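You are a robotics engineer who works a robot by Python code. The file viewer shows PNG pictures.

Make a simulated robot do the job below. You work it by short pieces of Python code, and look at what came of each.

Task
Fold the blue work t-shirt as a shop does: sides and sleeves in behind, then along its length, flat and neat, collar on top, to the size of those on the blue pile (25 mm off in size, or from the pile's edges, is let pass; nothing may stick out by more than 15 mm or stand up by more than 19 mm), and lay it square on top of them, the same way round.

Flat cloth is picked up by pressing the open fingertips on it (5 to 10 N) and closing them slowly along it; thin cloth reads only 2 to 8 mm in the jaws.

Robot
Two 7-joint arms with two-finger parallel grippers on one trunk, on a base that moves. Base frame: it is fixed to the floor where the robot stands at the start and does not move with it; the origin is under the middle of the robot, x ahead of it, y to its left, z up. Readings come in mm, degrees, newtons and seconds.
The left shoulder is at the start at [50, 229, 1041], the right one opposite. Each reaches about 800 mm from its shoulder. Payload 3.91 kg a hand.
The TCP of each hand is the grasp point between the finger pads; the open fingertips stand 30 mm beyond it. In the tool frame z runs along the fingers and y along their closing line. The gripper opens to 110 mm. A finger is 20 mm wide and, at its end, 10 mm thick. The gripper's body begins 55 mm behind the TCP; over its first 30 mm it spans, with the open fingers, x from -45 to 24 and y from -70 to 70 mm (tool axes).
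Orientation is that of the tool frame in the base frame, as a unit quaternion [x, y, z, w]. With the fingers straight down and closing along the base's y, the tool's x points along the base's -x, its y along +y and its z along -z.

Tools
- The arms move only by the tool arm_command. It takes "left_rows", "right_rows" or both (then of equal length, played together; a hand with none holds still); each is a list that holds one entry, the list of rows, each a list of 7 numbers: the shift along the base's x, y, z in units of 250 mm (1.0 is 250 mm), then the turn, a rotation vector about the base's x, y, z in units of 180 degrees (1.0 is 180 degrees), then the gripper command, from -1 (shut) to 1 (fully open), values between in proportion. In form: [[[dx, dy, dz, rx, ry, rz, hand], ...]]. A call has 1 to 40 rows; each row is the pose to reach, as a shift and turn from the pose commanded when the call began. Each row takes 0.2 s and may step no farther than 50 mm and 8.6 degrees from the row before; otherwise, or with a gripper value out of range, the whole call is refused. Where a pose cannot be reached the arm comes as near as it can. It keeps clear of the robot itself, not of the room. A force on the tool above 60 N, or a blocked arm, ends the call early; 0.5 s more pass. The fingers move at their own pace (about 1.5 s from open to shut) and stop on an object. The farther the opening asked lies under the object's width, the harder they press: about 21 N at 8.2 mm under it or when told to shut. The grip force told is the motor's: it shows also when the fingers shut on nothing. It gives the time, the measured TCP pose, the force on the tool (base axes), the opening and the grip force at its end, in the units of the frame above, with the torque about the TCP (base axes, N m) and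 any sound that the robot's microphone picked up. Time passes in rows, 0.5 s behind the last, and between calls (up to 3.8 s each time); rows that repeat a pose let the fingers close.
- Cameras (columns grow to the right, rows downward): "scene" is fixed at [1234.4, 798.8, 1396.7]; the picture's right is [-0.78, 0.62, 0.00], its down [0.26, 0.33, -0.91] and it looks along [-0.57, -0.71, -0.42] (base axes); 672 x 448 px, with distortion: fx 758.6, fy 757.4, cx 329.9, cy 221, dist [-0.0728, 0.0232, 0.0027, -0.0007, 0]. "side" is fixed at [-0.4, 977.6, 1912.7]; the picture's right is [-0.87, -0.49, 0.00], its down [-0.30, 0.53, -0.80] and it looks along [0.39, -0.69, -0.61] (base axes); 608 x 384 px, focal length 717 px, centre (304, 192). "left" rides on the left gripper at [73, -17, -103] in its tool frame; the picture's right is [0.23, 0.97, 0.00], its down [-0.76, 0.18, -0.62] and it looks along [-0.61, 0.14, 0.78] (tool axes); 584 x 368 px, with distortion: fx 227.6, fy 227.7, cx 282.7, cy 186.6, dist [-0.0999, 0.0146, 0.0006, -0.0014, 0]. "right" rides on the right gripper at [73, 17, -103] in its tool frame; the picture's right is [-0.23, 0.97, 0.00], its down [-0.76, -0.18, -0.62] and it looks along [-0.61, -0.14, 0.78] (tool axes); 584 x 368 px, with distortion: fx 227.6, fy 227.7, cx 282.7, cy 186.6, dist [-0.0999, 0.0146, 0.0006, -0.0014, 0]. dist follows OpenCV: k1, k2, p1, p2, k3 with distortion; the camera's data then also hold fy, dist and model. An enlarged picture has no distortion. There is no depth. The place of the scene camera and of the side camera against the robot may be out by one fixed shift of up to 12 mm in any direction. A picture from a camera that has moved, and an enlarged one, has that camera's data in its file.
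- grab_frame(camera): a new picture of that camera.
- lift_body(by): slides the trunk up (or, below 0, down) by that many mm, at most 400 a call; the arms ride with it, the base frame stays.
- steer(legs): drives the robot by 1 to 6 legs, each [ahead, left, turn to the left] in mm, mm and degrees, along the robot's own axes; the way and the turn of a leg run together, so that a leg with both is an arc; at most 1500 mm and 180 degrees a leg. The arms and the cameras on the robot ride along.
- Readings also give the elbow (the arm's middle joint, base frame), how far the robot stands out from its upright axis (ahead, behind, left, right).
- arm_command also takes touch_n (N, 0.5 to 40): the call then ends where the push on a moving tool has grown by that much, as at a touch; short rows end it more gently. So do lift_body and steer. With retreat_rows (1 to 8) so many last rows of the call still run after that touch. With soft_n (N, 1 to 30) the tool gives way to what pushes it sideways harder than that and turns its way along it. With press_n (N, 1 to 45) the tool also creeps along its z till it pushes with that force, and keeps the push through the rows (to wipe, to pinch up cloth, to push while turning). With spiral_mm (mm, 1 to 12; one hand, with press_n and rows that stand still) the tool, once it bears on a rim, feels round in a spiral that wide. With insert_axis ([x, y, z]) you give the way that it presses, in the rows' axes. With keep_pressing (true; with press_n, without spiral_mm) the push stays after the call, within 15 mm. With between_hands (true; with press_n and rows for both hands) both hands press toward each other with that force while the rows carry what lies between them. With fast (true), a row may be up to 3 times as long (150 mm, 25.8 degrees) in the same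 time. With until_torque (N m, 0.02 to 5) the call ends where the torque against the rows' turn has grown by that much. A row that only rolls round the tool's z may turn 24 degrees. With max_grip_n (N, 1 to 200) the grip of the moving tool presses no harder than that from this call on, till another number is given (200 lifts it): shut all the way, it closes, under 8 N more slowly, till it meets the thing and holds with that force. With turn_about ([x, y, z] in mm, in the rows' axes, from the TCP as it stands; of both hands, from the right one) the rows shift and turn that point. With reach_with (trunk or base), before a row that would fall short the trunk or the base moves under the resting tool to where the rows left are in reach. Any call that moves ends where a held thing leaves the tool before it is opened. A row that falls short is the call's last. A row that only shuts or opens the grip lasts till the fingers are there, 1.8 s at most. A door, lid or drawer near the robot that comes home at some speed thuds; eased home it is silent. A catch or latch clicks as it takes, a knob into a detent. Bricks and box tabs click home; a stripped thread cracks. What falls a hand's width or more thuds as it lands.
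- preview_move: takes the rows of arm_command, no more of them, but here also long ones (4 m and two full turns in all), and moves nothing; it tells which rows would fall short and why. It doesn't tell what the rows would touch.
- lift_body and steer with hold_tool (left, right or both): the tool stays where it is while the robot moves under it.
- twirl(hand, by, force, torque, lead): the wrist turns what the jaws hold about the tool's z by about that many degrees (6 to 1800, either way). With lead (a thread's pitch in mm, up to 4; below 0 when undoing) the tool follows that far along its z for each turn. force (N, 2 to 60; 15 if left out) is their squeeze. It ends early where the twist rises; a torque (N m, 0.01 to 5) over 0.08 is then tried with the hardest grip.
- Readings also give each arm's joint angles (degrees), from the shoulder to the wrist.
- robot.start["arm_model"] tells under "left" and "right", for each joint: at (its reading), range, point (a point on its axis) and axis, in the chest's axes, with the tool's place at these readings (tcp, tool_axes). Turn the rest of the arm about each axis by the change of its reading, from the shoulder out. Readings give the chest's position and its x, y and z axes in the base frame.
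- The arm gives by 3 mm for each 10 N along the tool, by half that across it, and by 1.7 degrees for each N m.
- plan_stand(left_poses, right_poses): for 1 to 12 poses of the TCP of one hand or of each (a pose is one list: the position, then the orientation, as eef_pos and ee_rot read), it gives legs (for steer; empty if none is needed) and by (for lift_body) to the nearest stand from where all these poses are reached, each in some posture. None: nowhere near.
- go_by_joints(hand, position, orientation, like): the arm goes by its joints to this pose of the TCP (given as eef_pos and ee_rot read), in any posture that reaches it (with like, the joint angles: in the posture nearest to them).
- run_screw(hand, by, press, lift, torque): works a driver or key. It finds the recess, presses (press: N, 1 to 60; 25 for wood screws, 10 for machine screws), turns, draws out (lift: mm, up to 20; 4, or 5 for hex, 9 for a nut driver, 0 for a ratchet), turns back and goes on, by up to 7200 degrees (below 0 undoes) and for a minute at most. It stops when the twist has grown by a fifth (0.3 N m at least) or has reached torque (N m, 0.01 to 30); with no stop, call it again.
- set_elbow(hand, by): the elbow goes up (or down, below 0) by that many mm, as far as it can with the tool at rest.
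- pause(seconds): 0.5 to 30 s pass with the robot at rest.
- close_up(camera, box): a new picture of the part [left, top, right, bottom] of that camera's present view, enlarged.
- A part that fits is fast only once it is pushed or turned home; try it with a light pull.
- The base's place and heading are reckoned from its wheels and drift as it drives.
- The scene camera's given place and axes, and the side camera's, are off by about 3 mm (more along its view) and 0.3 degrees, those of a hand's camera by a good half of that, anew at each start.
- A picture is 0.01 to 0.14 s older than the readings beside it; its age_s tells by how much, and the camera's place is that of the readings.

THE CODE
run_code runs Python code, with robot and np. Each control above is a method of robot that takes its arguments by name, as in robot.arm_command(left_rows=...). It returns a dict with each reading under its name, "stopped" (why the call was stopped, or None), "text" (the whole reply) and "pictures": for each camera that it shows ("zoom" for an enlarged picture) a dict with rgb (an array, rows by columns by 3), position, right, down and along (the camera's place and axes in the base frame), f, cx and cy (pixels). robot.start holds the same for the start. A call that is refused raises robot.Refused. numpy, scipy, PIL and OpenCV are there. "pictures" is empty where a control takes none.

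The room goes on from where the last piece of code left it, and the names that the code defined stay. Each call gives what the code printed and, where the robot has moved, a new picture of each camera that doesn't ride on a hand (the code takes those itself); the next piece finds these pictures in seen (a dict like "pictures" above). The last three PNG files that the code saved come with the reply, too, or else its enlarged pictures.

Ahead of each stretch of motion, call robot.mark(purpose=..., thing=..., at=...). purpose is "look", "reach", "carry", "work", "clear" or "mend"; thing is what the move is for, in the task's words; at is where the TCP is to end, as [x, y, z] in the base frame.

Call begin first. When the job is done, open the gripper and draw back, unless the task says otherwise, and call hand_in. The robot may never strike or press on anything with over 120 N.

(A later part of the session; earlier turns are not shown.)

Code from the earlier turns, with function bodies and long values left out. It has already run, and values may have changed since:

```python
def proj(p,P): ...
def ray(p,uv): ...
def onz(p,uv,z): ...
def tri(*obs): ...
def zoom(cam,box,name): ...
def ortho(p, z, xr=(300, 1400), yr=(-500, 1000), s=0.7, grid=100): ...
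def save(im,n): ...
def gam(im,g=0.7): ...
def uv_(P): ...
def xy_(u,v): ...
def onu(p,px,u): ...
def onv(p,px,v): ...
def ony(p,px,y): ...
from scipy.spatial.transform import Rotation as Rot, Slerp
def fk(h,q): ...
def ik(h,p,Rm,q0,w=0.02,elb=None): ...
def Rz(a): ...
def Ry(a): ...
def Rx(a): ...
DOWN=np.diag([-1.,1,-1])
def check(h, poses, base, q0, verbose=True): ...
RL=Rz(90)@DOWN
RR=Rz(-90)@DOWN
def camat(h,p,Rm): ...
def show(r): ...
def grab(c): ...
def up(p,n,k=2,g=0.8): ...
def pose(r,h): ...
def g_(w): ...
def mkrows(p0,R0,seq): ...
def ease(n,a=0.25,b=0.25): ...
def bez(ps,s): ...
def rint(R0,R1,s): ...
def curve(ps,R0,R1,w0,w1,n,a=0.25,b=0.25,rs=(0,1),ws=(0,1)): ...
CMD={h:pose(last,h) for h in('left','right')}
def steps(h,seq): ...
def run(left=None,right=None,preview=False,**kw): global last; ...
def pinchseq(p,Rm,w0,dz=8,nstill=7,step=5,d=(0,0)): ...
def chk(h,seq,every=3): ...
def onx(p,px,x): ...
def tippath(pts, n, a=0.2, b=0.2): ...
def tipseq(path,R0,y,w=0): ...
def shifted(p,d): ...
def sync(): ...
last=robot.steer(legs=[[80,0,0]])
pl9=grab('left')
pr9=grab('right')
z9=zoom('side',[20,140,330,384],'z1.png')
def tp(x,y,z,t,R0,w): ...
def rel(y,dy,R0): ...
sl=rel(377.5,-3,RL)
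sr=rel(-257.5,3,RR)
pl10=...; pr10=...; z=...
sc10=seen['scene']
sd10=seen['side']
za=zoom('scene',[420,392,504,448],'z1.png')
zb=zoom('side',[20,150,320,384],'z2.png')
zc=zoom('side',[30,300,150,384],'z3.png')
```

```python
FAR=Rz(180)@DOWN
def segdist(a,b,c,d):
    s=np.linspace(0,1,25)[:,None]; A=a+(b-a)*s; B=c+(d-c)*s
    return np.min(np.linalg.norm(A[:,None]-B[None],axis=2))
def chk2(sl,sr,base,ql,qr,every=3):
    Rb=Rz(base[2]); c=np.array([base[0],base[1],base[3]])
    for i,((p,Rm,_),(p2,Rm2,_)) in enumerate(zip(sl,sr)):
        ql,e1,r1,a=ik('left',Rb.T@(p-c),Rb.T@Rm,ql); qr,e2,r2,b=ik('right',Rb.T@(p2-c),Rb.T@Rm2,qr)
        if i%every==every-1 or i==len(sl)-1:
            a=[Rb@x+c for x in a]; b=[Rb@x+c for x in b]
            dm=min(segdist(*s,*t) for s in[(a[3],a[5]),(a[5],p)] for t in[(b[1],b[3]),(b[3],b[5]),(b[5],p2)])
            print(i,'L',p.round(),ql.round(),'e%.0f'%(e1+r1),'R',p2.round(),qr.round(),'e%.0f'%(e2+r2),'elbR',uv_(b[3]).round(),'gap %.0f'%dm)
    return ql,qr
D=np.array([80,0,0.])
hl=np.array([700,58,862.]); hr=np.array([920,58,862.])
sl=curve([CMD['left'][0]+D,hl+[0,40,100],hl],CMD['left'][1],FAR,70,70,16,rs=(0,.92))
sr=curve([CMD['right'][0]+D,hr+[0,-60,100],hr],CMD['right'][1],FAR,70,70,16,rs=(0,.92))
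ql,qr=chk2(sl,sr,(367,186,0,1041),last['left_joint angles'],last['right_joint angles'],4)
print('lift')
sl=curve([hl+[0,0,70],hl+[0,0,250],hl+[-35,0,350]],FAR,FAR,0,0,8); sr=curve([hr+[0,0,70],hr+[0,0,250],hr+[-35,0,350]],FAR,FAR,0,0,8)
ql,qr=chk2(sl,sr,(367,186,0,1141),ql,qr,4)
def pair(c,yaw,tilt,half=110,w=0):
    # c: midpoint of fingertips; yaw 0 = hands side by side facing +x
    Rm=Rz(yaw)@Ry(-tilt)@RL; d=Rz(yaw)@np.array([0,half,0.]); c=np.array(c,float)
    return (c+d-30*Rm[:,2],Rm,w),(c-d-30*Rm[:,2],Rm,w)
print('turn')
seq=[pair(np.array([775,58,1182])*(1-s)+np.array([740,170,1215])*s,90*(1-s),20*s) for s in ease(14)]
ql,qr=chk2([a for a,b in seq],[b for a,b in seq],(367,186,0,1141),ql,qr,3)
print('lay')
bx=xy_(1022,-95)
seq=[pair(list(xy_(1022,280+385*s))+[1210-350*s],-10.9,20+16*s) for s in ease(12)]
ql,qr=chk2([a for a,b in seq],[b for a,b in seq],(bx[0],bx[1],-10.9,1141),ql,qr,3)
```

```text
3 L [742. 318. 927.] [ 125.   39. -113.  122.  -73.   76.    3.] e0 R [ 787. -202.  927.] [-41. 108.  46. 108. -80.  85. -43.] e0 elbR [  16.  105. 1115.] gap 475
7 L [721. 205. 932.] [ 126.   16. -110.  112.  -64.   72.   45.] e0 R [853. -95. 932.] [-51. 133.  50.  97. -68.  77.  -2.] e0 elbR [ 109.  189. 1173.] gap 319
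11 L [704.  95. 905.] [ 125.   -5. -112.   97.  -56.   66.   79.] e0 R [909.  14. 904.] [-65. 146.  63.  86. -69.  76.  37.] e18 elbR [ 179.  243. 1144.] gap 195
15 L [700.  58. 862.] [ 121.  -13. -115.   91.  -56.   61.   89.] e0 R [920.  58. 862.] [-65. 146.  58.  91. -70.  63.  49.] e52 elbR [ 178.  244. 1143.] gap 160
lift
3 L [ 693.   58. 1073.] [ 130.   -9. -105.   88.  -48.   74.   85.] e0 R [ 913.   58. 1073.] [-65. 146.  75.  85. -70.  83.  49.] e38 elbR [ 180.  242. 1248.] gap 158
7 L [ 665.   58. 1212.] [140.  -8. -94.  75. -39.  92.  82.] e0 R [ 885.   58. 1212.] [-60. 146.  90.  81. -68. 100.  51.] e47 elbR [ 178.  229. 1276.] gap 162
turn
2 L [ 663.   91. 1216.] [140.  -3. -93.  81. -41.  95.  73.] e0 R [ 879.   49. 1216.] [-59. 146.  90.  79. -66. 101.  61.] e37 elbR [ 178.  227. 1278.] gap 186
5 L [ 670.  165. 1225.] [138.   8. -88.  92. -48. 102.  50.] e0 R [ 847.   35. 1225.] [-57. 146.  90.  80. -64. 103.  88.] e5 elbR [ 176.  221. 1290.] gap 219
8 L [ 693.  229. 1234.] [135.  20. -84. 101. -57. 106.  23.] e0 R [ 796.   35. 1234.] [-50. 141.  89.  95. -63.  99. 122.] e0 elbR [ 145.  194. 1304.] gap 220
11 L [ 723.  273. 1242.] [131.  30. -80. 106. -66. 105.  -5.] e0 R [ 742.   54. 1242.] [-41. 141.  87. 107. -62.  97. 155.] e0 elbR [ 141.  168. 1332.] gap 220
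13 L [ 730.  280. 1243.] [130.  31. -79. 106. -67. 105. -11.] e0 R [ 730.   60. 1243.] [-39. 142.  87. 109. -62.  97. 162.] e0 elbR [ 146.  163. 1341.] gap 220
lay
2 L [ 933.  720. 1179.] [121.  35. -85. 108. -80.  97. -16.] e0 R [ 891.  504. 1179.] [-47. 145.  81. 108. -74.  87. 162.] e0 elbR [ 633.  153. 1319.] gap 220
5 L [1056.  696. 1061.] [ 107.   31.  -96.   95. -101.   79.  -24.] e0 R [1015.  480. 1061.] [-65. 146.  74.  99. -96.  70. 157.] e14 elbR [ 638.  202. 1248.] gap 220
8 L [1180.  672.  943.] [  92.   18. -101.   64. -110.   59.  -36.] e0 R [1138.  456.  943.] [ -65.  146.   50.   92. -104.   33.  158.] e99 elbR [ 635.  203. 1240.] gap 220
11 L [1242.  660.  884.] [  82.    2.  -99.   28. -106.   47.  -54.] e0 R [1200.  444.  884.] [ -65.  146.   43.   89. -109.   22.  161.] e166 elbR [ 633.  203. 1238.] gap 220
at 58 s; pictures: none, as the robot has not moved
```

```python
qr0=np.array(last['right_joint angles']); c0=np.array(last['chest position'])
def jpath(h,qa,qb,c):
    for s in np.linspace(0,1,7):
        P,R,pts=fk(h,qa+(qb-qa)*s); print('  %.2f tcp'%s,(P+c).round(),'tilt %.0f'%np.degrees(np.arccos(-R[2,2])),'elb uv',uv_(pts[3]+c).round(),'wrist uv',uv_(pts[5]+c).round())
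cands={}
for name,(p,Rm) in dict(a=(np.array([700,-225,960.]),Rz(-10)@RR),b=(np.array([740,-160,980.]),Rz(-30)@RR),c=(np.array([800,-40,980.]),Rz(-60)@RR)).items():
    q,e1,e2,pts=ik('right',p-c0,Rm,np.array([130,70,-120,110,-86,92,-60.]))
    print(name,q.round(),e1,e2); jpath('right',qr0,q,c0); cands[name]=(p,Rm,q)
p,Rm,q=cands['b']
sl=curve([CMD['left'][0]+D,hl+[0,40,100],hl],CMD['left'][1],FAR,70,70,16,rs=(0,.92))
sr=curve([p+D,hr+[0,-30,100],hr],Rm,FAR,70,70,16,rs=(0,.92))
ql,qr=chk2(sl,sr,(367,186,0,1041),last['left_joint angles'],q,4)
sl=curve([hl+[0,0,70],hl+[0,0,250],hl+[-35,0,350]],FAR,FAR,0,0,8); sr=curve([hr+[0,0,70],hr+[0,0,250],hr+[-35,0,350]],FAR,FAR,0,0,8)
ql,qr=chk2(sl,sr,(367,186,0,1141),ql,qr,4)
seq=[pair(np.array([775,58,1182])*(1-s)+np.array([760,170,1215])*s,90*(1-s),20*s) for s in ease(14)]
ql,qr=chk2([a for a,b in seq],[b for a,b in seq],(367,186,0,1141),ql,qr,3)
seq=[pair(list(xy_(1022,280+385*s))+[1210-350*s],-10.9,20+16*s) for s in ease(12)]
ql,qr=chk2([a for a,b in seq],[b for a,b in seq],(bx[0],bx[1],-10.9,1141),ql,qr,3)
```

```text
a [ 131.   73. -119.  100.  -77.   98.  -55.] 0.000860006554145387 0.00049852223529135
  0.00 tcp [ 674. -253.  919.] tilt 7 elb uv [ -26.  -18. 1062.] wrist uv [ 122.  240. 1108.]
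  0.17 tcp [ 663. -265.  911.] tilt 7 elb uv [ -30.  -30. 1047.] wrist uv [  98.  237. 1099.]
  0.33 tcp [ 665. -256.  900.] tilt 10 elb uv [ -29.  -25. 1029.] wrist uv [  93.  243. 1087.]
  0.50 tcp [ 676. -234.  896.] tilt 12 elb uv [ -22.   -6. 1021.] wrist uv [ 108.  258. 1082.]
  0.67 tcp [ 691. -212.  905.] tilt 11 elb uv [ -13.   19. 1031.] wrist uv [ 134.  274. 1092.]
  0.83 tcp [ 701. -206.  927.] tilt 7 elb uv [  -4.   35. 1061.] wrist uv [ 157.  284. 1116.]
code37:5: RuntimeWarning: invalid value encountered in arccos
  P,R,pts=fk(h,qa+(qb-qa)*s); print('  %.2f tcp'%s,(P+c).round(),'tilt %.0f'%np.degrees(np.arccos(-R[2,2])),'elb uv',uv_(pts[3]+c).round(),'wrist uv',uv_(pts[5]+c).round())
  1.00 tcp [ 700. -225.  960.] tilt nan elb uv [   1.   32. 1104.] wrist uv [ 160.  283. 1150.]
b [ 129.   60. -119.   96.  -71.   94.  -28.] 0.0024995712319337573 0.001214483310440346
  0.00 tcp [ 674. -253.  919.] tilt 7 elb uv [ -26.  -18. 1062.] wrist uv [ 122.  240. 1108.]
  0.17 tcp [ 664. -262.  902.] tilt 10 elb uv [ -31.  -32. 1035.] wrist uv [  90.  238. 1089.]
  0.33 tcp [ 673. -236.  884.] tilt 16 elb uv [ -25.  -18. 1006.] wrist uv [  92.  252. 1066.]
  0.50 tcp [ 696. -192.  881.] tilt 20 elb uv [-10.  18. 996.] wrist uv [ 126.  278. 1059.]
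  0.67 tcp [ 719. -150.  898.] tilt 19 elb uv [  10.   59. 1017.] wrist uv [ 177.  301. 1077.]
  0.83 tcp [ 735. -135.  930.] tilt 12 elb uv [  29.   85. 1069.] wrist uv [ 220.  313. 1116.]
  1.00 tcp [ 740. -160.  980.] tilt nan elb uv [  43.   78. 1141.] wrist uv [ 232.  310. 1170.]
c [ 123.   37. -117.   84.  -64.   88.    9.] 0.00517784613008443 0.0024874934985343196
  0.00 tcp [ 674. -253.  919.] tilt 7 elb uv [ -26.  -18. 1062.] wrist uv [ 122.  240. 1108.]
  0.17 tcp [ 665. -260.  884.] tilt 14 elb uv [ -31.  -35. 1015.] wrist uv [  74.  242. 1069.]
  0.33 tcp [ 687. -212.  853.] tilt 26 elb uv [-15.  -9. 968.] wrist uv [  87.  268. 1024.]
  0.50 tcp [ 724. -130.  851.] tilt 34 elb uv [ 18.  49. 952.] wrist uv [ 155.  311. 1009.]
  0.67 tcp [754. -52. 876.] tilt 32 elb uv [ 61. 114. 986.] wrist uv [ 249.  343. 1038.]
  0.83 tcp [776. -15. 915.] tilt 19 elb uv [ 104.  153. 1067.] wrist uv [ 328.  352. 1094.]
  1.00 tcp [800. -40. 980.] tilt nan elb uv [ 141.  141. 1173.] wrist uv [ 361.  346. 1170.]
3 L [742. 318. 927.] [ 125.   39. -113.  122.  -73.   76.    3.] e0 R [ 842. -118.  975.] [ 126.   52. -118.   93.  -69.   91.  -14.] e0 elbR [  88.  181. 1155.] gap 448
7 L [721. 205. 932.] [ 126.   16. -110.  112.  -64.   72.   45.] e0 R [883. -36. 953.] [ 121.   37. -119.   85.  -65.   84.   13.] e0 elbR [ 159.  225. 1166.] gap 291
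11 L [704.  95. 905.] [ 125.   -5. -112.   97.  -56.   66.   79.] e0 R [915.  36. 903.] [ 114.   24. -120.   75.  -63.   77.   37.] e0 elbR [ 230.  256. 1150.] gap 181
15 L [700.  58. 862.] [ 121.  -13. -115.   91.  -56.   61.   89.] e0 R [920.  58. 862.] [ 110.   20. -122.   73.  -64.   73.   44.] e0 elbR [ 252.  266. 1132.] gap 151
3 L [ 693.   58. 1073.] [ 130.   -9. -105.   88.  -48.   74.   85.] e0 R [ 913.   58. 1073.] [ 120.   20. -118.   71.  -58.   85.   42.] e0 elbR [ 248.  246. 1279.] gap 139
7 L [ 665.   58. 1212.] [140.  -8. -94.  75. -39.  92.  82.] e0 R [ 885.   58. 1212.] [ 131.   17. -113.   61.  -52.  101.   40.] e0 elbR [ 257.  214. 1331.] gap 132
2 L [ 665.   91. 1216.] [139.  -3. -93.  81. -41.  95.  73.] e0 R [ 881.   49. 1216.] [ 132.   20. -114.   64.  -50.   99.   50.] e0 elbR [ 242.  209. 1335.] gap 162
5 L [ 678.  165. 1225.] [137.   8. -89.  91. -48. 102.  49.] e0 R [ 855.   35. 1225.] [ 139.   28. -117.   76.  -47.   92.   78.] e0 elbR [ 197.  184. 1349.] gap 213
8 L [ 707.  229. 1234.] [134.  19. -86.  99. -58. 106.  21.] e0 R [ 810.   35. 1234.] [ 150.   33. -122.   92.  -47.   84.  110.] e0 elbR [ 162.  140. 1370.] gap 220
11 L [ 742.  273. 1242.] [130.  29. -82. 103. -67. 104.  -8.] e0 R [ 760.   54. 1242.] [ 162.   31. -125.  104.  -47.   79.  140.] e0 elbR [ 162.   92. 1399.] gap 220
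13 L [ 750.  280. 1243.] [129.  31. -81. 103. -69. 104. -14.] e0 R [ 750.   60. 1243.] [ 164.   29. -125.  105.  -46.   78.  146.] e0 elbR [ 168.   81. 1406.] gap 220
2 L [ 933.  720. 1179.] [122.  35. -86. 108. -80.  96. -16.] e0 R [ 891.  504. 1179.] [ 157.   25. -130.  108.  -54.   66.  151.] e0 elbR [ 677.   78. 1402.] gap 220
5 L [1056.  696. 1061.] [ 107.   31.  -97.   95. -100.   78.  -24.] e0 R [1015.  480. 1061.] [ 137.   16. -139.   95.  -70.   47.  153.] e0 elbR [ 721.  172. 1351.] gap 220
8 L [1180.  672.  943.] [  92.   18. -102.   64. -110.   59.  -35.] e0 R [1138.  456.  943.] [ 111.    6. -142.   64.  -75.   37.  146.] e0 elbR [ 770.  250. 1235.] gap 220
11 L [1242.  660.  884.] [  82.    2.  -99.   28. -105.   47.  -54.] e0 R [1200.  444.  884.] [  90.   -2. -135.   28.  -70.   38.  125.] e0 elbR [ 817.  264. 1126.] gap 220
at 58 s; pictures: none, as the robot has not moved
```

```python
p=np.array([712,-205,975.]); Rm=Rz(-14)@RR
q,e1,e2,pts=ik('right',p-c0,Rm,np.array([130,70,-120,110,-86,92,-60.])); jpath('right',qr0,q,c0)
robot.mark(purpose='reach',thing='blue work t-shirt',at=hr.tolist())
last=robot.go_by_joints(hand='right',position=p.tolist(),orientation=Rot.from_matrix(Rm).as_quat().tolist(),like=q.round(1).tolist()); show(last); sync()
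if last['stopped'] is None and last['right_joint angles'][0]>60:
    last=robot.steer(legs=[[80,0,0]]); show(last); sync()
```

```text
0.00 tcp [ 674. -253.  919.] tilt 7 elb uv [ -26.  -18. 1062.] wrist uv [ 122.  240. 1108.]
  0.17 tcp [ 663. -264.  909.] tilt 8 elb uv [ -31.  -31. 1043.] wrist uv [  95.  237. 1097.]
  0.33 tcp [ 667. -249.  896.] tilt 12 elb uv [ -28.  -23. 1022.] wrist uv [  92.  246. 1082.]
  0.50 tcp [ 683. -220.  894.] tilt 15 elb uv [ -19.    2. 1013.] wrist uv [ 113.  264. 1078.]
  0.67 tcp [ 700. -193.  907.] tilt 14 elb uv [  -6.   33. 1027.] wrist uv [ 147.  283. 1092.]
  0.83 tcp [ 712. -184.  935.] tilt 8 elb uv [   6.   52. 1065.] wrist uv [ 176.  293. 1123.]
  1.00 tcp [ 712. -205.  975.] tilt nan elb uv [  13.   47. 1118.] wrist uv [ 182.  291. 1165.]
time 65.2 | stopped None | left_eef_pos [672.3, 374.6, 919.8] | right_eef_pos [712.2, -204.9, 974.4] | left_contact_force [0.1, -0.1, -0.1] | right_contact_force [0.1, -0.4, -0.1] | left_grip_width 69.9 | right_grip_width 70.1 | left_finger_force 0.1 | right_finger_force 0.1 | left_joint angles [124.7, 50.3, -115.7, 124.0, -77.5, 77.4, -21.5] | right_joint angles [-46.6, 112.3, 58.2, 98.9, -73.9, 96.6, -48.7] | robot x, y, heading [287.9, 188.9, -0.2] | chest position [286.5, 185.8, 1040.3] | 
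elbows uv [ 976.3  -60.6 1153.9] [  13.7   45.2 1123.9]
at 65 s; pictures: scene, side
```

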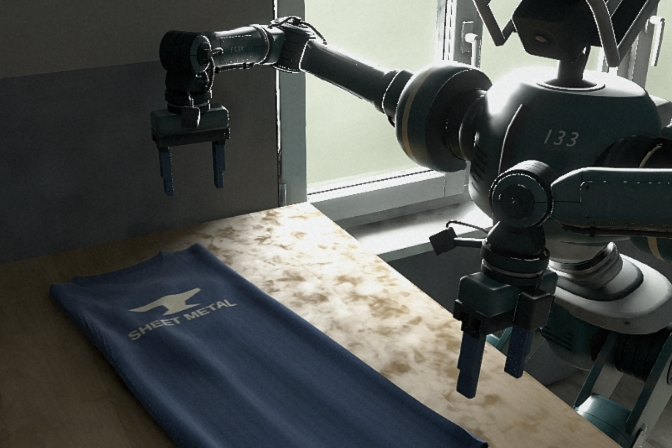

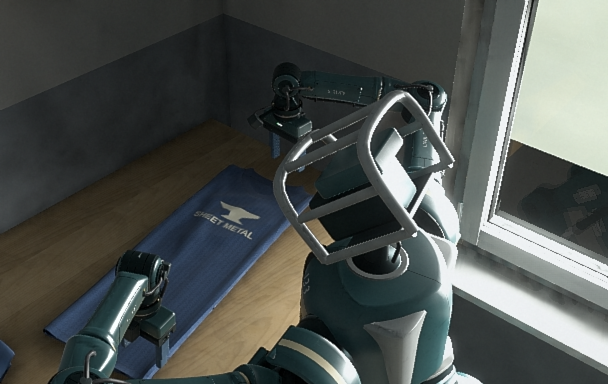

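```python
print(last['text']); print('asked',q.round(1))
def prev1(h,p,Rm,n=12):
    s=curve([CMD[h][0],p],CMD[h][1],Rm,70,70,n,0,0)
    t=robot.preview_move(**{h+'_rows':mkrows(*CMD[h],s)}); print(np.round(p),t['text'])
prev1('right',hr-D,FAR)
prev1('right',hr-D,DOWN)
prev1('right',np.array([287+735,186-110,884.]),Ry(-36)@RR)
prev1('right',np.array([287+735,186-110,884.]),Ry(-36)@RL,24)
```

```text
time: 65.2
left_eef_pos: [672.3, 374.6, 919.8]
left_ee_rot: [-0.705, 0.706, -0.043, 0.043]
left_contact_force: [0.1, -0.1, -0.1]
left_ft_torque: [0.01, 0.02, 0.0]
left_grip_width: 69.9
left_finger_force: 0.1
left_joint angles: [124.7, 50.3, -115.7, 124.0, -77.5, 77.4, -21.5]
left_elbow: [517.1, 641.1, 1153.9]
right_eef_pos: [712.2, -204.9, 974.4]
right_ee_rot: [0.787, 0.617, -0.001, 0.003]
right_contact_force: [0.1, -0.4, -0.1]
right_ft_torque: [0.04, 0.0, -0.01]
right_grip_width: 70.1
right_finger_force: 0.1
right_joint angles: [-46.6, 112.3, 58.2, 98.9, -73.9, 96.6, -48.7]
right_elbow: [439.0, -324.1, 1123.9]
trunk travel left (down, up): [-261.0, 242.0]
robot x, y, heading: [287.9, 188.9, -0.2]
stands out: [490.0, 300.0, 520.0, 580.0]
chest position: [286.5, 185.8, 1040.3]
chest axes: [[1.0, -0.0033, 0.0], [0.0033, 1.0, 0.0], [0.0, 0.0, 1.0]]
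asked [ 131.2   68.5 -118.7   98.8  -74.5   97.9  -48.4]
[840.  58. 862.] right hand would fall short: row 10, 11, 12 (row 10: joint 1, 2 at its end (1 is at the shoulder); short by 24.0 mm and 6.0 degrees; another posture of the arm reaches the last pose; with reach_with the robot looks for a place from which the rows are in reach)
[840.  58. 862.] right hand would fall short: row 10, 11, 12 (row 10: joint 1, 2 at its end (1 is at the shoulder); short by 24.0 mm and 7.0 degrees; another posture of the arm reaches the last pose; with reach_with the robot looks for a place from which the rows are in reach)
[1022.   76.  884.] right hand would fall short: row 8, 9, 10, 11, 12 (row 8: joint 1, 2 at its end (1 is at the shoulder); short by 24.0 mm and 2.0 degrees; another posture of the arm reaches the last pose; with reach_with the robot looks for a place from which the rows are in reach)
[1022.   76.  884.] right hand would fall short: row 17, 18, 19, 20, 21, 22, 23, 24 (row 17: joint 1, 2 at its end (1 is at the shoulder); short by 6.0 mm and 2.0 degrees; another posture of the arm reaches the last pose; with reach_with the robot looks for a place from which the rows are in reach)
at 65 s; pictures: scene, side
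```

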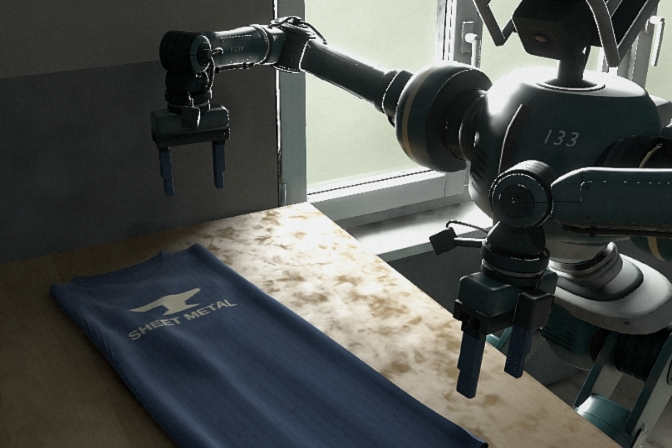

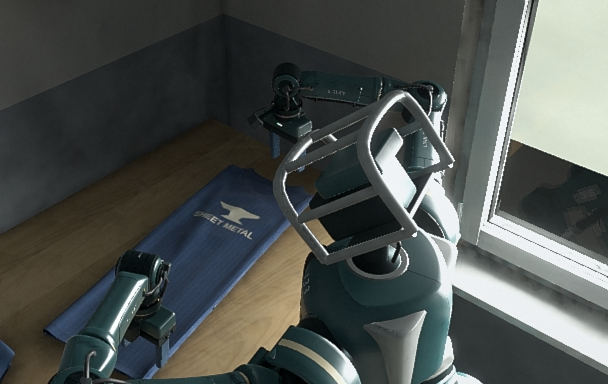

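```python
print(ik('right',np.array([712,-205,975.])-c0,Rz(-14)@RR,qr0)[0].round(1))
qr1=np.array(last['right_joint angles'])
def pathstats(qa,qb,c):
    P=[];T=[];E=[]
    for s in np.linspace(0,1,21):
        p,R,pts=fk('right',qa+(qb-qa)*s); P.append(p+c); T.append(np.degrees(np.arccos(np.clip(-R[2,2],-1,1)))); E.append(uv_(pts[3]+c))
    P=np.array(P);E=np.array(E); d=P[-1]-P[0]; d/=np.linalg.norm(d); off=np.linalg.norm((P-P[0])-np.outer((P-P[0])@d,d),axis=1).max()
    return 'dip %.0f off %.0f tilt %.0f elb umin %.0f zmin %.0f'%(min(P[0,2],P[-1,2])-P[:,2].min(),off,max(T),E[:,0].min(),E[:,2].min())
for p in [(840,58,900),(840,58,980),(840,58,1100),(840,0,1050),(860,-20,1000),(860,-60,1000),(880,-100,1000)]:
    p=np.array(p,float)
    for q0 in ([110,20,-122,73,-64,73,44.],[80,30,-90,73,-94,73,44.]):
        q,e1,e2,pts=ik('right',p-c0,FAR,np.array(q0)); qo,eo,ero,_=ik('right',p-c0,FAR,qr1)
        print(p,q.round(),'err %.1f old-branch err %.0f'%(e1,eo+ero),pathstats(qr1,q,c0))
```

```text
[-39.6 113.9  49.   98.7 -70.9  93.7 -49.7]
[840.  58. 900.] [ 113.   20. -120.   72.  -62.   77.   43.] err 0.0 old-branch err 45 dip 99 off 158 tilt 45 elb umin -31 zmin 930
[840.  58. 900.] [ 95.  24. -88.  72. -87.  95.  48.] err 0.0 old-branch err 45 dip 102 off 168 tilt 33 elb umin -30 zmin 919
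[840.  58. 980.] [ 119.   19. -117.   67.  -58.   86.   41.] err 0.0 old-branch err 42 dip 143 off 144 tilt 47 elb umin -31 zmin 936
[840.  58. 980.] [102.  22. -85.  67. -83. 103.  47.] err 0.0 old-branch err 42 dip 142 off 143 tilt 37 elb umin -31 zmin 925
[ 840.   58. 1100.] [ 126.   12. -114.   49.  -54.  102.   34.] err 0.0 old-branch err 60 dip 128 off 147 tilt 52 elb umin -31 zmin 934
[ 840.   58. 1100.] [113.  14. -82.  49. -81. 114.  39.] err 0.0 old-branch err 60 dip 119 off 131 tilt 43 elb umin -31 zmin 925
[ 840.    0. 1050.] [ 125.   23. -117.   62.  -57.   96.   33.] err 0.0 old-branch err 25 dip 121 off 133 tilt 46 elb umin -31 zmin 950
[ 840.    0. 1050.] [108.  26. -84.  62. -82. 110.  39.] err 0.0 old-branch err 25 dip 112 off 116 tilt 36 elb umin -30 zmin 942
[ 860.  -20. 1000.] [ 120.   24. -119.   61.  -59.   91.   30.] err 0.0 old-branch err 21 dip 147 off 151 tilt 44 elb umin -30 zmin 947
[ 860.  -20. 1000.] [104.  28. -85.  61. -84. 105.  35.] err 0.0 old-branch err 21 dip 135 off 140 tilt 34 elb umin -31 zmin 939
[ 860.  -60. 1000.] [ 120.   29. -120.   61.  -60.   91.   26.] err 0.0 old-branch err 8 dip 146 off 150 tilt 42 elb umin -30 zmin 955
[ 860.  -60. 1000.] [104.  32. -86.  61. -85. 106.  31.] err 0.0 old-branch err 8 dip 130 off 136 tilt 31 elb umin -31 zmin 948
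[ 880. -100. 1000.] [ 118.   28. -120.   52.  -61.   93.   18.] err 0.0 old-branch err 10 dip 167 off 171 tilt 42 elb umin -30 zmin 951
[ 880. -100. 1000.] [104.  31. -86.  52. -87. 106.  21.] err 0.0 old-branch err 10 dip 146 off 158 tilt 32 elb umin -31 zmin 946
at 65 s; pictures: none, as the robot has not moved
```

```python
for p in [(840,58,900),(840,58,980),(860,-20,1000)]:
    p=np.array(p,float)
    for Rm,nm in((FAR,'FAR'),(DOWN,'DOWN')):
      for q0 in ([110,20,-122,73,116,-73,-136.],[110,20,-122,73,116,-73,44.],[80,30,-60,73,-110,105,44.],[80,30,-60,73,-110,105,-136.],[90,20,100,73,60,100,0.]):
        q,e1,e2,pts=ik('right',p-c0,Rm,np.array(q0))
        if e1+e2<1: print(p,nm,q.round(),pathstats(qr1,q,c0))
print()
for p in [(712,-205,975),(700,-215,930),(720,-190,900),(760,-120,880)]:
    p=np.array(p,float)
    for q0 in ([130,70,-120,110,-86,92,-60.],[95,70,-85,110,-86,92,-60.],[60,70,-50,110,-100,100,-60.]):
        q,e1,e2,pts=ik('right',p-c0,Rz(-14)@RR,np.array(q0))
        if e1+e2<1: print(p,q.round(),pathstats(qr1,q,c0))
```

```text
[840.  58. 900.] FAR [ 113.   20. -120.   72.  118.  -77. -137.] dip 43 off 207 tilt 102 elb umin -31 zmin 930
[840.  58. 900.] FAR [  80.   21.  -62.   72. -107.  109.   46.] dip 112 off 185 tilt 27 elb umin -31 zmin 893
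[840.  58. 900.] FAR [  75.   18.  -53.   72. -116.  114.   44.] dip 119 off 193 tilt 25 elb umin -31 zmin 880
[840.  58. 900.] DOWN [ 125.    9. -146.   72.  145.  -64.   32.] dip 75 off 165 tilt 105 elb umin -30 zmin 921
[840.  58. 900.] DOWN [ 113.   20. -120.   72.  118.  -77.   44.] dip 42 off 207 tilt 102 elb umin -31 zmin 930
[840.  58. 900.] DOWN [  80.   21.  -62.   72. -107.  109. -134.] dip 112 off 186 tilt 27 elb umin -31 zmin 893
[840.  58. 980.] FAR [ 119.   19. -117.   67.  122.  -86. -139.] dip 63 off 234 tilt 104 elb umin -31 zmin 936
[840.  58. 980.] FAR [  90.   19.  -63.   67. -101.  114.   46.] dip 149 off 152 tilt 31 elb umin -31 zmin 906
[840.  58. 980.] FAR [  90.   19.  -63.   67. -101.  114.   46.] dip 149 off 152 tilt 31 elb umin -31 zmin 906
[840.  58. 980.] DOWN [ 132.    7. -146.   67.  150.  -74.   28.] dip 104 off 197 tilt 106 elb umin -30 zmin 927
[840.  58. 980.] DOWN [ 119.   19. -117.   67.  122.  -86.   41.] dip 63 off 234 tilt 104 elb umin -31 zmin 936
[840.  58. 980.] DOWN [  90.   19.  -63.   67. -101.  114. -134.] dip 149 off 152 tilt 31 elb umin -31 zmin 906
[ 860.  -20. 1000.] FAR [ 120.   25. -119.   61.  121.  -91. -150.] dip 79 off 242 tilt 102 elb umin -30 zmin 947
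[ 860.  -20. 1000.] FAR [  94.   25.  -66.   61. -100.  114.   35.] dip 135 off 141 tilt 29 elb umin -31 zmin 925
[ 860.  -20. 1000.] FAR [  94.   25.  -66.   61. -100.  114.   35.] dip 135 off 141 tilt 29 elb umin -31 zmin 925
[ 860.  -20. 1000.] FAR [129. -22. 142.  61.  43.  83. -19.] dip 179 off 363 tilt 141 elb umin -34 zmin 883
[ 860.  -20. 1000.] DOWN [ 131.   15. -146.   61.  145.  -80.   20.] dip 126 off 209 tilt 102 elb umin -30 zmin 939
[ 860.  -20. 1000.] DOWN [ 120.   25. -119.   61.  121.  -91.   30.] dip 78 off 242 tilt 102 elb umin -30 zmin 947
[ 860.  -20. 1000.] DOWN [  94.   25.  -66.   61. -100.  114. -145.] dip 135 off 141 tilt 29 elb umin -31 zmin 925
[ 860.  -20. 1000.] DOWN [129. -22. 142.  61.  43.  83. 161.] dip 179 off 364 tilt 141 elb umin -34 zmin 883

[ 712. -205.  975.] [ 131.   69. -119.   99.  -74.   98.  -48.] dip 59 off 82 tilt 17 elb umin -32 zmin 1032
[ 712. -205.  975.] [103.  70. -83.  99. -83. 108. -46.] dip 43 off 74 tilt 11 elb umin -31 zmin 1026
[ 712. -205.  975.] [ 86.  69. -61.  99. -88. 114. -46.] dip 38 off 71 tilt 9 elb umin -31 zmin 1013
[ 700. -215.  930.] [ 129.   73. -121.  103.  -79.   94.  -49.] dip 33 off 103 tilt 13 elb umin -33 zmin 1037
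[ 700. -215.  930.] [ 98.  75. -85. 103. -85. 102. -47.] dip 19 off 108 tilt 8 elb umin -32 zmin 1030
[ 700. -215.  930.] [ 67.  71. -47. 103. -93. 112. -47.] dip 13 off 110 tilt 5 elb umin -31 zmin 1002
[ 720. -190.  900.] [ 123.   68. -122.  102.  -79.   87.  -46.] dip 31 off 120 tilt 16 elb umin -32 zmin 1027
[ 720. -190.  900.] [ 95.  71. -87. 102. -87.  97. -44.] dip 18 off 126 tilt 10 elb umin -31 zmin 1019
[ 720. -190.  900.] [ 65.  66. -49. 102. -96. 109. -45.] dip 13 off 132 tilt 6 elb umin -30 zmin 986
[ 760. -120.  880.] [ 116.   55. -120.   98.  -76.   80.  -38.] dip 40 off 126 tilt 23 elb umin -31 zmin 1000
[ 760. -120.  880.] [ 93.  58. -88.  98. -88.  94. -36.] dip 30 off 132 tilt 16 elb umin -31 zmin 990
[ 760. -120.  880.] [  67.   53.  -53.   98. -102.  109.  -38.] dip 30 off 145 tilt 11 elb umin -31 zmin 952
at 65 s; pictures: none, as the robot has not moved
```

```python
def simpath(q,poses,pr=4):
    for i,(p,Rm) in enumerate(poses):
        q,e1,e2,pts=ik('right',p,Rm,q)
        if pr and (i%pr==pr-1 or i==len(poses)-1): print('   ',p.round(),q.round(),'e%.0f'%(e1+e2),'elb',pts[3].round())
    return q,e1+e2
pc=CMD['right'][0]-c0; Rc=CMD['right'][1]
for dx,dz in[(80,100),(80,150),(80,200),(100,150),(100,200)]:
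    print(dx,dz)
    A=[(pc+[-dx*s,0,0],Rc) for s in np.linspace(0,1,9)[1:]]+[(pc+[-dx,0,-dz*s],Rc) for s in np.linspace(0,1,17)[1:]]
    q,e=simpath(qr1,A,8)
    cc=c0+[dx,0,dz]
    B=[(p-cc,Rm) for p,Rm,w in curve([CMD['right'][0],np.array([760,-150,870.]),hr+[0,-60,40],hr],Rc,FAR,70,70,24,0,0)]
    q,e=simpath(q,B,6)
```

```text
80 100
    [ 346. -391.  -66.] [-39.  98.  60. 116. -76. 105. -42.] e0 elb [  95. -534.   40.]
    [ 346. -391. -116.] [-44.  95.  56. 119. -81.  99. -43.] e0 elb [  88. -536.   24.]
    [ 346. -391. -166.] [-48.  93.  52. 121. -87.  92. -43.] e0 elb [  84. -537.   14.]
    [ 395. -338. -220.] [-60. 111.  49. 115. -86.  74. -16.] e0 elb [ 165. -513.   51.]
    [ 456. -274. -243.] [-65. 131.  47. 103. -79.  64.   7.] e0 elb [ 252. -452.   77.]
    [ 514. -205. -255.] [-65. 146.  42.  93. -68.  54.  26.] e20 elb [ 298. -389.   97.]
    [ 554. -128. -278.] [-65. 146.  44.  97. -72.  44.  51.] e85 elb [ 298. -388.   97.]
80 150
    [ 346. -391.  -66.] [-39.  98.  60. 116. -76. 105. -42.] e0 elb [  95. -534.   40.]
    [ 346. -391. -141.] [-46.  94.  54. 120. -84.  96. -43.] e0 elb [  85. -537.   18.]
    [ 346. -391. -216.] [-54.  94.  47. 121. -92.  83. -43.] e0 elb [  86. -537.   10.]
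    [ 395. -338. -270.] [-65. 114.  45. 113. -90.  66. -14.] e0 elb [ 180. -508.   44.]
    [ 456. -274. -293.] [-65. 139.  35. 100. -75.  50.   7.] e0 elb [ 276. -424.   85.]
    [ 514. -205. -305.] [-65. 146.  35.  97. -70.  43.  27.] e43 elb [ 298. -390.   95.]
    [ 554. -128. -328.] [-65. 146.  38. 100. -74.  36.  52.] e111 elb [ 298. -390.   96.]
80 200
    [ 346. -391.  -66.] [-39.  98.  60. 116. -76. 105. -42.] e0 elb [  95. -534.   40.]
    [ 346. -391. -166.] [-48.  93.  52. 121. -87.  92. -43.] e0 elb [  84. -537.   14.]
    [ 346. -391. -266.] [-60.  96.  43. 119. -96.  74. -42.] e0 elb [  97. -536.   11.]
    [ 395. -338. -320.] [-65. 121.  32. 110. -90.  52. -13.] e0 elb [ 212. -488.   56.]
    [ 456. -274. -343.] [-65. 146.  22. 100. -70.  35.   5.] e14 elb [ 297. -394.   92.]
    [ 514. -205. -355.] [-65. 146.  29.  99. -72.  33.  28.] e74 elb [ 297. -392.   94.]
    [ 554. -128. -378.] [-65. 146.  33. 102. -76.  29.  53.] e142 elb [ 298. -391.   94.]
100 150
    [ 326. -391.  -66.] [-38.  94.  61. 119. -76. 108. -41.] e0 elb [  82. -537.   26.]
    [ 326. -391. -141.] [-44.  90.  55. 124. -85.  99. -42.] e0 elb [  69. -539.    3.]
    [ 326. -391. -216.] [-52.  89.  47. 124. -94.  86. -42.] e0 elb [  65. -539.   -5.]
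    [ 375. -338. -270.] [-64. 110.  44. 117. -92.  67. -13.] e0 elb [ 164. -515.   39.]
    [ 436. -274. -293.] [-65. 135.  36. 105. -80.  52.  11.] e0 elb [ 264. -439.   80.]
    [ 494. -205. -305.] [-65. 146.  35.  99. -72.  43.  30.] e34 elb [ 298. -391.   95.]
    [ 534. -128. -328.] [-65. 146.  38. 102. -75.  36.  54.] e102 elb [ 298. -390.   96.]
100 200
    [ 326. -391.  -66.] [-38.  94.  61. 119. -76. 108. -41.] e0 elb [  82. -537.   26.]
    [ 326. -391. -166.] [-47.  89.  52. 124. -88.  95. -42.] e0 elb [  66. -539.   -2.]
    [ 326. -391. -266.] [-57.  91.  41. 123. -99.  76. -41.] e0 elb [  75. -539.   -2.]
    [ 375. -338. -320.] [-65. 117.  33. 114. -94.  54. -10.] e0 elb [ 195. -500.   48.]
    [ 436. -274. -343.] [-65. 146.  22. 103. -73.  35.   9.] e5 elb [ 297. -394.   92.]
    [ 494. -205. -355.] [-65. 146.  29. 102. -74.  33.  31.] e65 elb [ 297. -392.   93.]
    [ 534. -128. -378.] [-65. 146.  33. 104. -78.  29.  56.] e133 elb [ 298. -391.   94.]
at 65 s; pictures: none, as the robot has not moved
```

```python
for dz in(120,150,180):
  cc=c0+[80,0,dz]
  for p in [(920,58,925),(920,20,925)]:
    p=np.array(p,float)
    for q0 in ([110,20,-122,73,-64,73,44.],[80,30,-90,73,-94,73,44.]):
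        q,e1,e2,pts=ik('right',p-cc,FAR,np.array(q0)); qo,eo,ero,_=ik('right',p-cc,FAR,qr1)
        print(dz,p,q.round(),'err %.1f old-branch err %.0f'%(e1,eo+ero),pathstats(qr1,q,cc))
```

```text
120 [920.  58. 925.] [ 104.   19. -124.   73.  -67.   67.   45.] err 0.0 old-branch err 68 dip 59 off 180 tilt 44 elb umin -16 zmin 1035
120 [920.  58. 925.] [ 86.  24. -92.  73. -92.  86.  48.] err 0.0 old-branch err 68 dip 64 off 200 tilt 31 elb umin -15 zmin 1025
120 [920.  20. 925.] [ 105.   24. -125.   75.  -67.   67.   42.] err 0.0 old-branch err 49 dip 57 off 175 tilt 41 elb umin -15 zmin 1046
120 [920.  20. 925.] [ 86.  29. -92.  75. -92.  85.  45.] err 0.0 old-branch err 49 dip 57 off 194 tilt 28 elb umin -16 zmin 1037
150 [920.  58. 925.] [ 101.   18. -125.   71.  -68.   65.   45.] err 0.0 old-branch err 80 dip 51 off 188 tilt 43 elb umin -16 zmin 1059
150 [920.  58. 925.] [ 83.  24. -93.  71. -94.  83.  48.] err 0.0 old-branch err 80 dip 56 off 210 tilt 30 elb umin -15 zmin 1050
150 [920.  20. 925.] [ 102.   23. -126.   73.  -69.   64.   42.] err 0.0 old-branch err 61 dip 49 off 182 tilt 41 elb umin -15 zmin 1070
150 [920.  20. 925.] [ 83.  29. -93.  73. -94.  82.  45.] err 0.0 old-branch err 61 dip 49 off 203 tilt 28 elb umin -16 zmin 1060
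180 [920.  58. 925.] [  98.   17. -126.   69.  -69.   62.   45.] err 0.0 old-branch err 94 dip 45 off 196 tilt 43 elb umin -16 zmin 1082
180 [920.  58. 925.] [ 81.  23. -94.  69. -96.  80.  47.] err 0.0 old-branch err 94 dip 49 off 220 tilt 30 elb umin -15 zmin 1073
180 [920.  20. 925.] [  99.   22. -127.   72.  -70.   62.   42.] err 0.0 old-branch err 75 dip 44 off 189 tilt 41 elb umin -15 zmin 1093
180 [920.  20. 925.] [ 81.  28. -94.  72. -95.  79.  44.] err 0.0 old-branch err 75 dip 43 off 212 tilt 28 elb umin -16 zmin 1083
at 65 s; pictures: none, as the robot has not moved
```

```python
p=np.array([735,-165,920.]); Rm=Rz(-25)@RR
q,e1,e2,pts=ik('right',p-c0,Rm,np.array([80,66,-70,102,-90,102,-35.])); print(q.round(1),pathstats(qr1,q,c0)); jpath('right',qr1,q,c0)
robot.mark(purpose='reach',thing='blue work t-shirt',at=hr.tolist())
try:
    last=robot.go_by_joints(hand='right',position=p.tolist(),orientation=Rot.from_matrix(Rm).as_quat().tolist(),like=[float(x) for x in q.round(1)]); show(last); sync()
except robot.Refused as e: print('refused',e)
```

```text
[ 83.5  64.4 -68.9 100.1 -90.2 105.5 -29.9] dip 29 off 124 tilt 10 elb umin -31 zmin 999
  0.00 tcp [ 713. -203.  974.] tilt nan elb uv [  15.   47. 1124.] wrist uv [ 185.  291. 1164.]
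  0.17 tcp [ 680. -273.  975.] tilt 2 elb uv [ -12.   -2. 1114.] wrist uv [ 112.  267. 1165.]
  0.33 tcp [ 654. -305.  950.] tilt 3 elb uv [ -28.  -29. 1079.] wrist uv [  64.  250. 1140.]
  0.50 tcp [ 652. -298.  916.] tilt 7 elb uv [ -30.  -28. 1036.] wrist uv [  55.  252. 1105.]
  0.67 tcp [ 674. -261.  894.] tilt 10 elb uv [ -19.    1. 1005.] wrist uv [  87.  272. 1081.]
  0.83 tcp [ 706. -210.  895.] tilt 8 elb uv [   4.   46. 1001.] wrist uv [ 150.  295. 1083.]
  1.00 tcp [ 735. -165.  920.] tilt nan elb uv [  32.   91. 1030.] wrist uv [ 226.  306. 1110.]
time 70.6 | stopped None | left_eef_pos [672.3, 374.6, 919.8] | right_eef_pos [735.0, -165.4, 919.7] | left_contact_force [0.1, -0.1, -0.2] | right_contact_force [0.1, -0.5, -0.2] | left_grip_width 69.9 | right_grip_width 70.1 | left_finger_force 0.0 | right_finger_force 0.2 | left_joint angles [124.7, 50.3, -115.8, 124.0, -77.5, 77.4, -21.5] | right_joint angles [83.3, 64.3, -68.8, 100.0, -90.2, 105.2, -30.1] | robot x, y, heading [287.9, 188.9, -0.2] | chest position [286.5, 185.9, 1040.3] | 
elbows uv [ 976.3  -60.6 1153.9] [  31.6   89.7 1029.9]
at 71 s; pictures: scene, side
```

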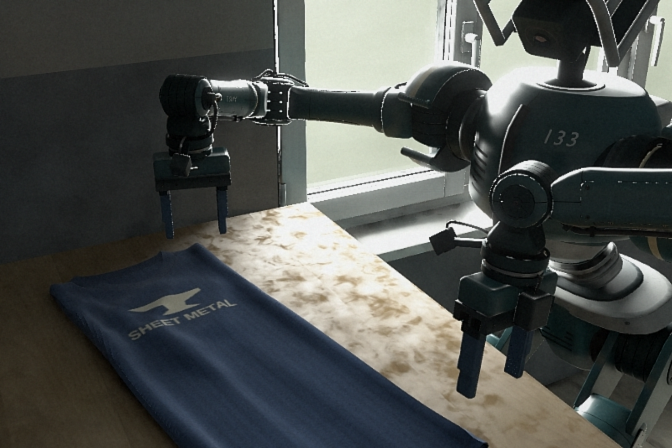

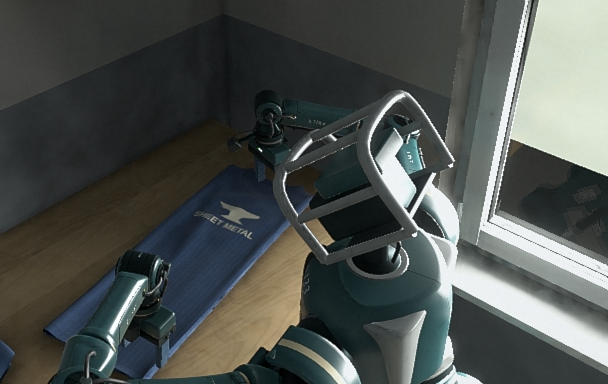

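```python
robot.mark(purpose='reach',thing='blue work t-shirt',at=hr.tolist())
last=robot.steer(legs=[[80,0,0]]); show(last); sync()
sl=curve([CMD['left'][0],hl+[0,50,80],hl],CMD['left'][1],FAR,70,72,16,rs=(0,.92))
sr=curve([CMD['right'][0],hr+[0,-50,80],hr],CMD['right'][1],FAR,70,72,16,rs=(0,.92))
c=last['chest position']
ql,qr=chk2(sl,sr,(c[0],c[1],0,c[2]),last['left_joint angles'],last['right_joint angles'],4)
if last['stopped'] is None and 'every row' in run(sl,sr,preview=True):
    run(sl,sr)
    pl11=grab('left'); pr11=grab('right'); up(pl11,'l.png'); up(pr11,'r.png')
```

```text
time 74.7 | stopped stopped in leg 1: the robot was blocked (the scanner: something stands in the base's way); the commanded pose is now the measured one | left_eef_pos [736.8, 374.4, 919.8] | right_eef_pos [799.0, -165.8, 919.9] | left_contact_force [-0.1, 0.0, -0.6] | right_contact_force [0.1, -0.4, 0.0] | left_grip_width 69.9 | right_grip_width 70.1 | left_finger_force 0.0 | right_finger_force 0.1 | left_joint angles [124.7, 50.3, -115.8, 124.0, -77.5, 77.4, -21.5] | right_joint angles [83.3, 64.4, -68.8, 100.0, -90.2, 105.2, -30.1] | robot x, y, heading [352.6, 186.2, -0.3] | chest position [350.9, 186.4, 1040.3] | 
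elbows uv [ 988.3    3.2 1153.9] [  43.4  151.5 1030.1]
  + stops so far 1
  + stopped in leg 1 the robot was blocked (the scanner: something stands in the base's way); the commanded pose is now the measured one
3 L [729. 319. 923.] [ 125.   38. -114.  122.  -74.   75.    2.] e0 R [ 825. -128.  924.] [ 85.  57. -69.  96. -91. 106. -15.] e0 elbR [  73.  183. 1030.] gap 457
7 L [715. 208. 922.] [ 125.   16. -112.  111.  -65.   71.   43.] e0 R [874. -51. 922.] [ 86.  41. -71.  85. -94. 106.  13.] e0 elbR [ 144.  232. 1031.] gap 304
11 L [703. 100. 897.] [ 123.   -4. -113.   96.  -57.   66.   78.] e0 R [913.  27. 894.] [ 86.  26. -74.  71. -99. 102.  38.] e0 elbR [ 220.  258. 1024.] gap 191
15 L [700.  58. 862.] [ 119.  -13. -115.   88.  -57.   63.   86.] e0 R [920.  58. 862.] [  83.   21.  -75.   68. -101.   99.   45.] e0 elbR [ 246.  261. 1009.] gap 144
at 75 s; pictures: scene, side
```

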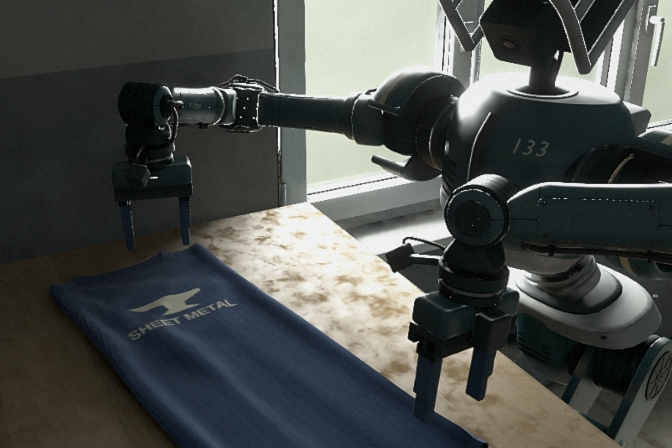

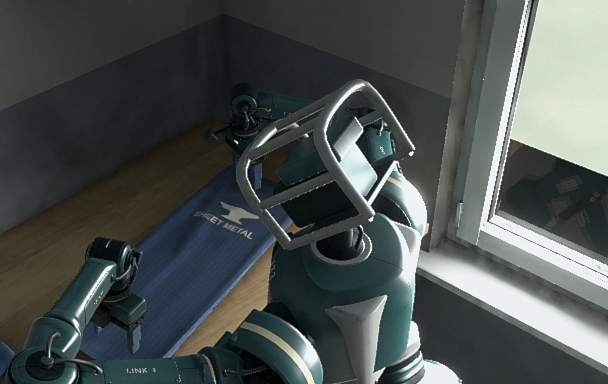

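```python
if 'every row' in run(sl,sr,preview=True):
    run(sl,sr)
    pl11=grab('left'); pr11=grab('right'); up(pl11,'l.png'); up(pr11,'r.png')
```

```text
left max step (np.float64(28.0), np.float64(8.2)); right max step (np.float64(23.0), np.float64(5.9)); every row is in reach
left max step (np.float64(28.0), np.float64(8.2)); right max step (np.float64(23.0), np.float64(5.9)); 
time 78.1 | stopped None | left_eef_pos [699.9, 57.7, 862.2] | right_eef_pos [920.0, 57.7, 861.5] | left_contact_force [0.2, 0.0, -0.1] | right_contact_force [0.0, -0.5, 0.0] | left_grip_width 69.9 | right_grip_width 70.1 | left_finger_force 0.1 | right_finger_force 0.1 | left_joint angles [118.9, -12.6, -114.8, 88.2, -57.1, 63.6, 86.5] | right_joint angles [85.1, 21.2, -78.7, 67.2, -97.9, 96.9, 44.6] | robot x, y, heading [352.6, 186.2, -0.3] | chest position [350.9, 186.3, 1039.8] | 
elbows uv [ 697.   145.5 1177.1] [ 244.7  261.6 1018. ]
  + left joints allow a turn about the tool's z of [260.0, -90.0]
  + right joints allow a turn about the tool's z of [130.0, -210.0]
  + stops so far 1
at 78 s; pictures: scene, side, l.png, r.png
```

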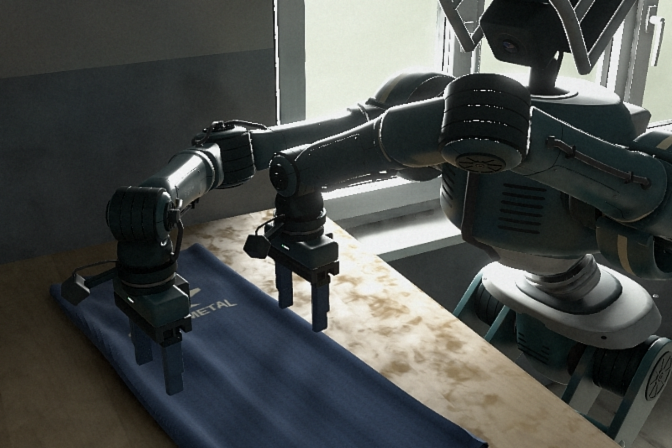

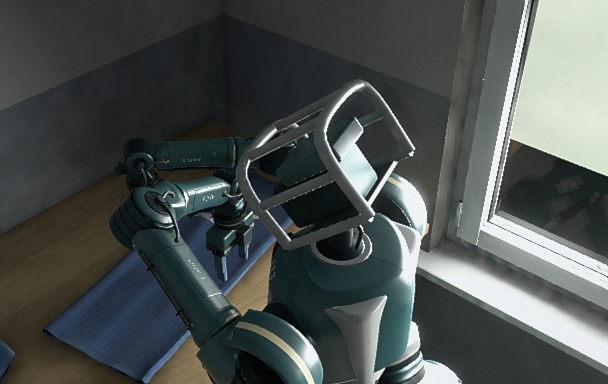

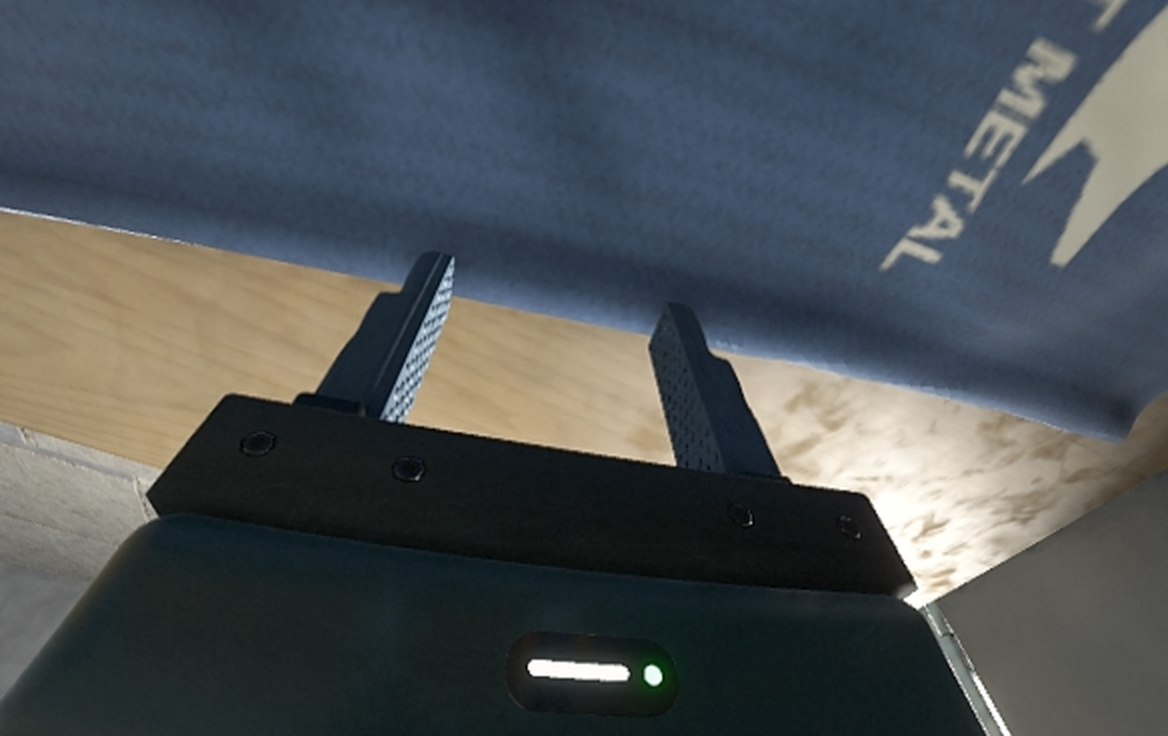

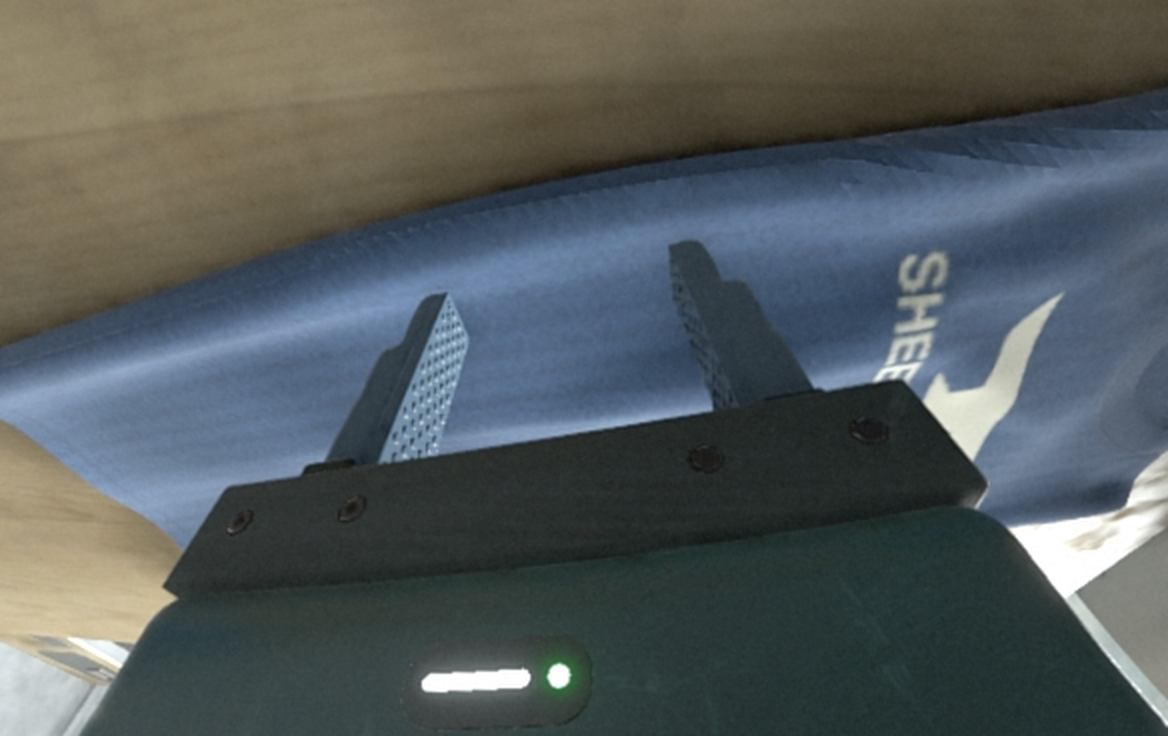

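```python
print('near edge',onz(pl11,(280,156),812),onz(pl11,(100,123),812),'corner',onz(pl11,(563,220),812))
print('far edge',onz(pr11,(280,91),803),onz(pr11,(100,139),803),onz(pr11,(480,61),803))
print('text L end',onz(pl11,(441,134),810), 'S',onz(pr11,(462,127),815))
X,e=tri((pl11,(441,134)),(sc10,(236,303))); print(X,e)
```

```text
near edge [682.2  55.8 812. ] [680.9 194.2 812. ] corner [ 680.4 -281.4  812. ]
far edge [949.6  54.  803. ] [949.4 207.4 803. ] [944.2 -85.1 803. ]
text L end [730.2 -60.5 810. ] S [901.9 -73.4 815. ]
[729.6 -63.1 807.3] [array([ 0.3, -0.1]), array([0.1, 0.1])]
at 78 s; pictures: none, as the robot has not moved
```

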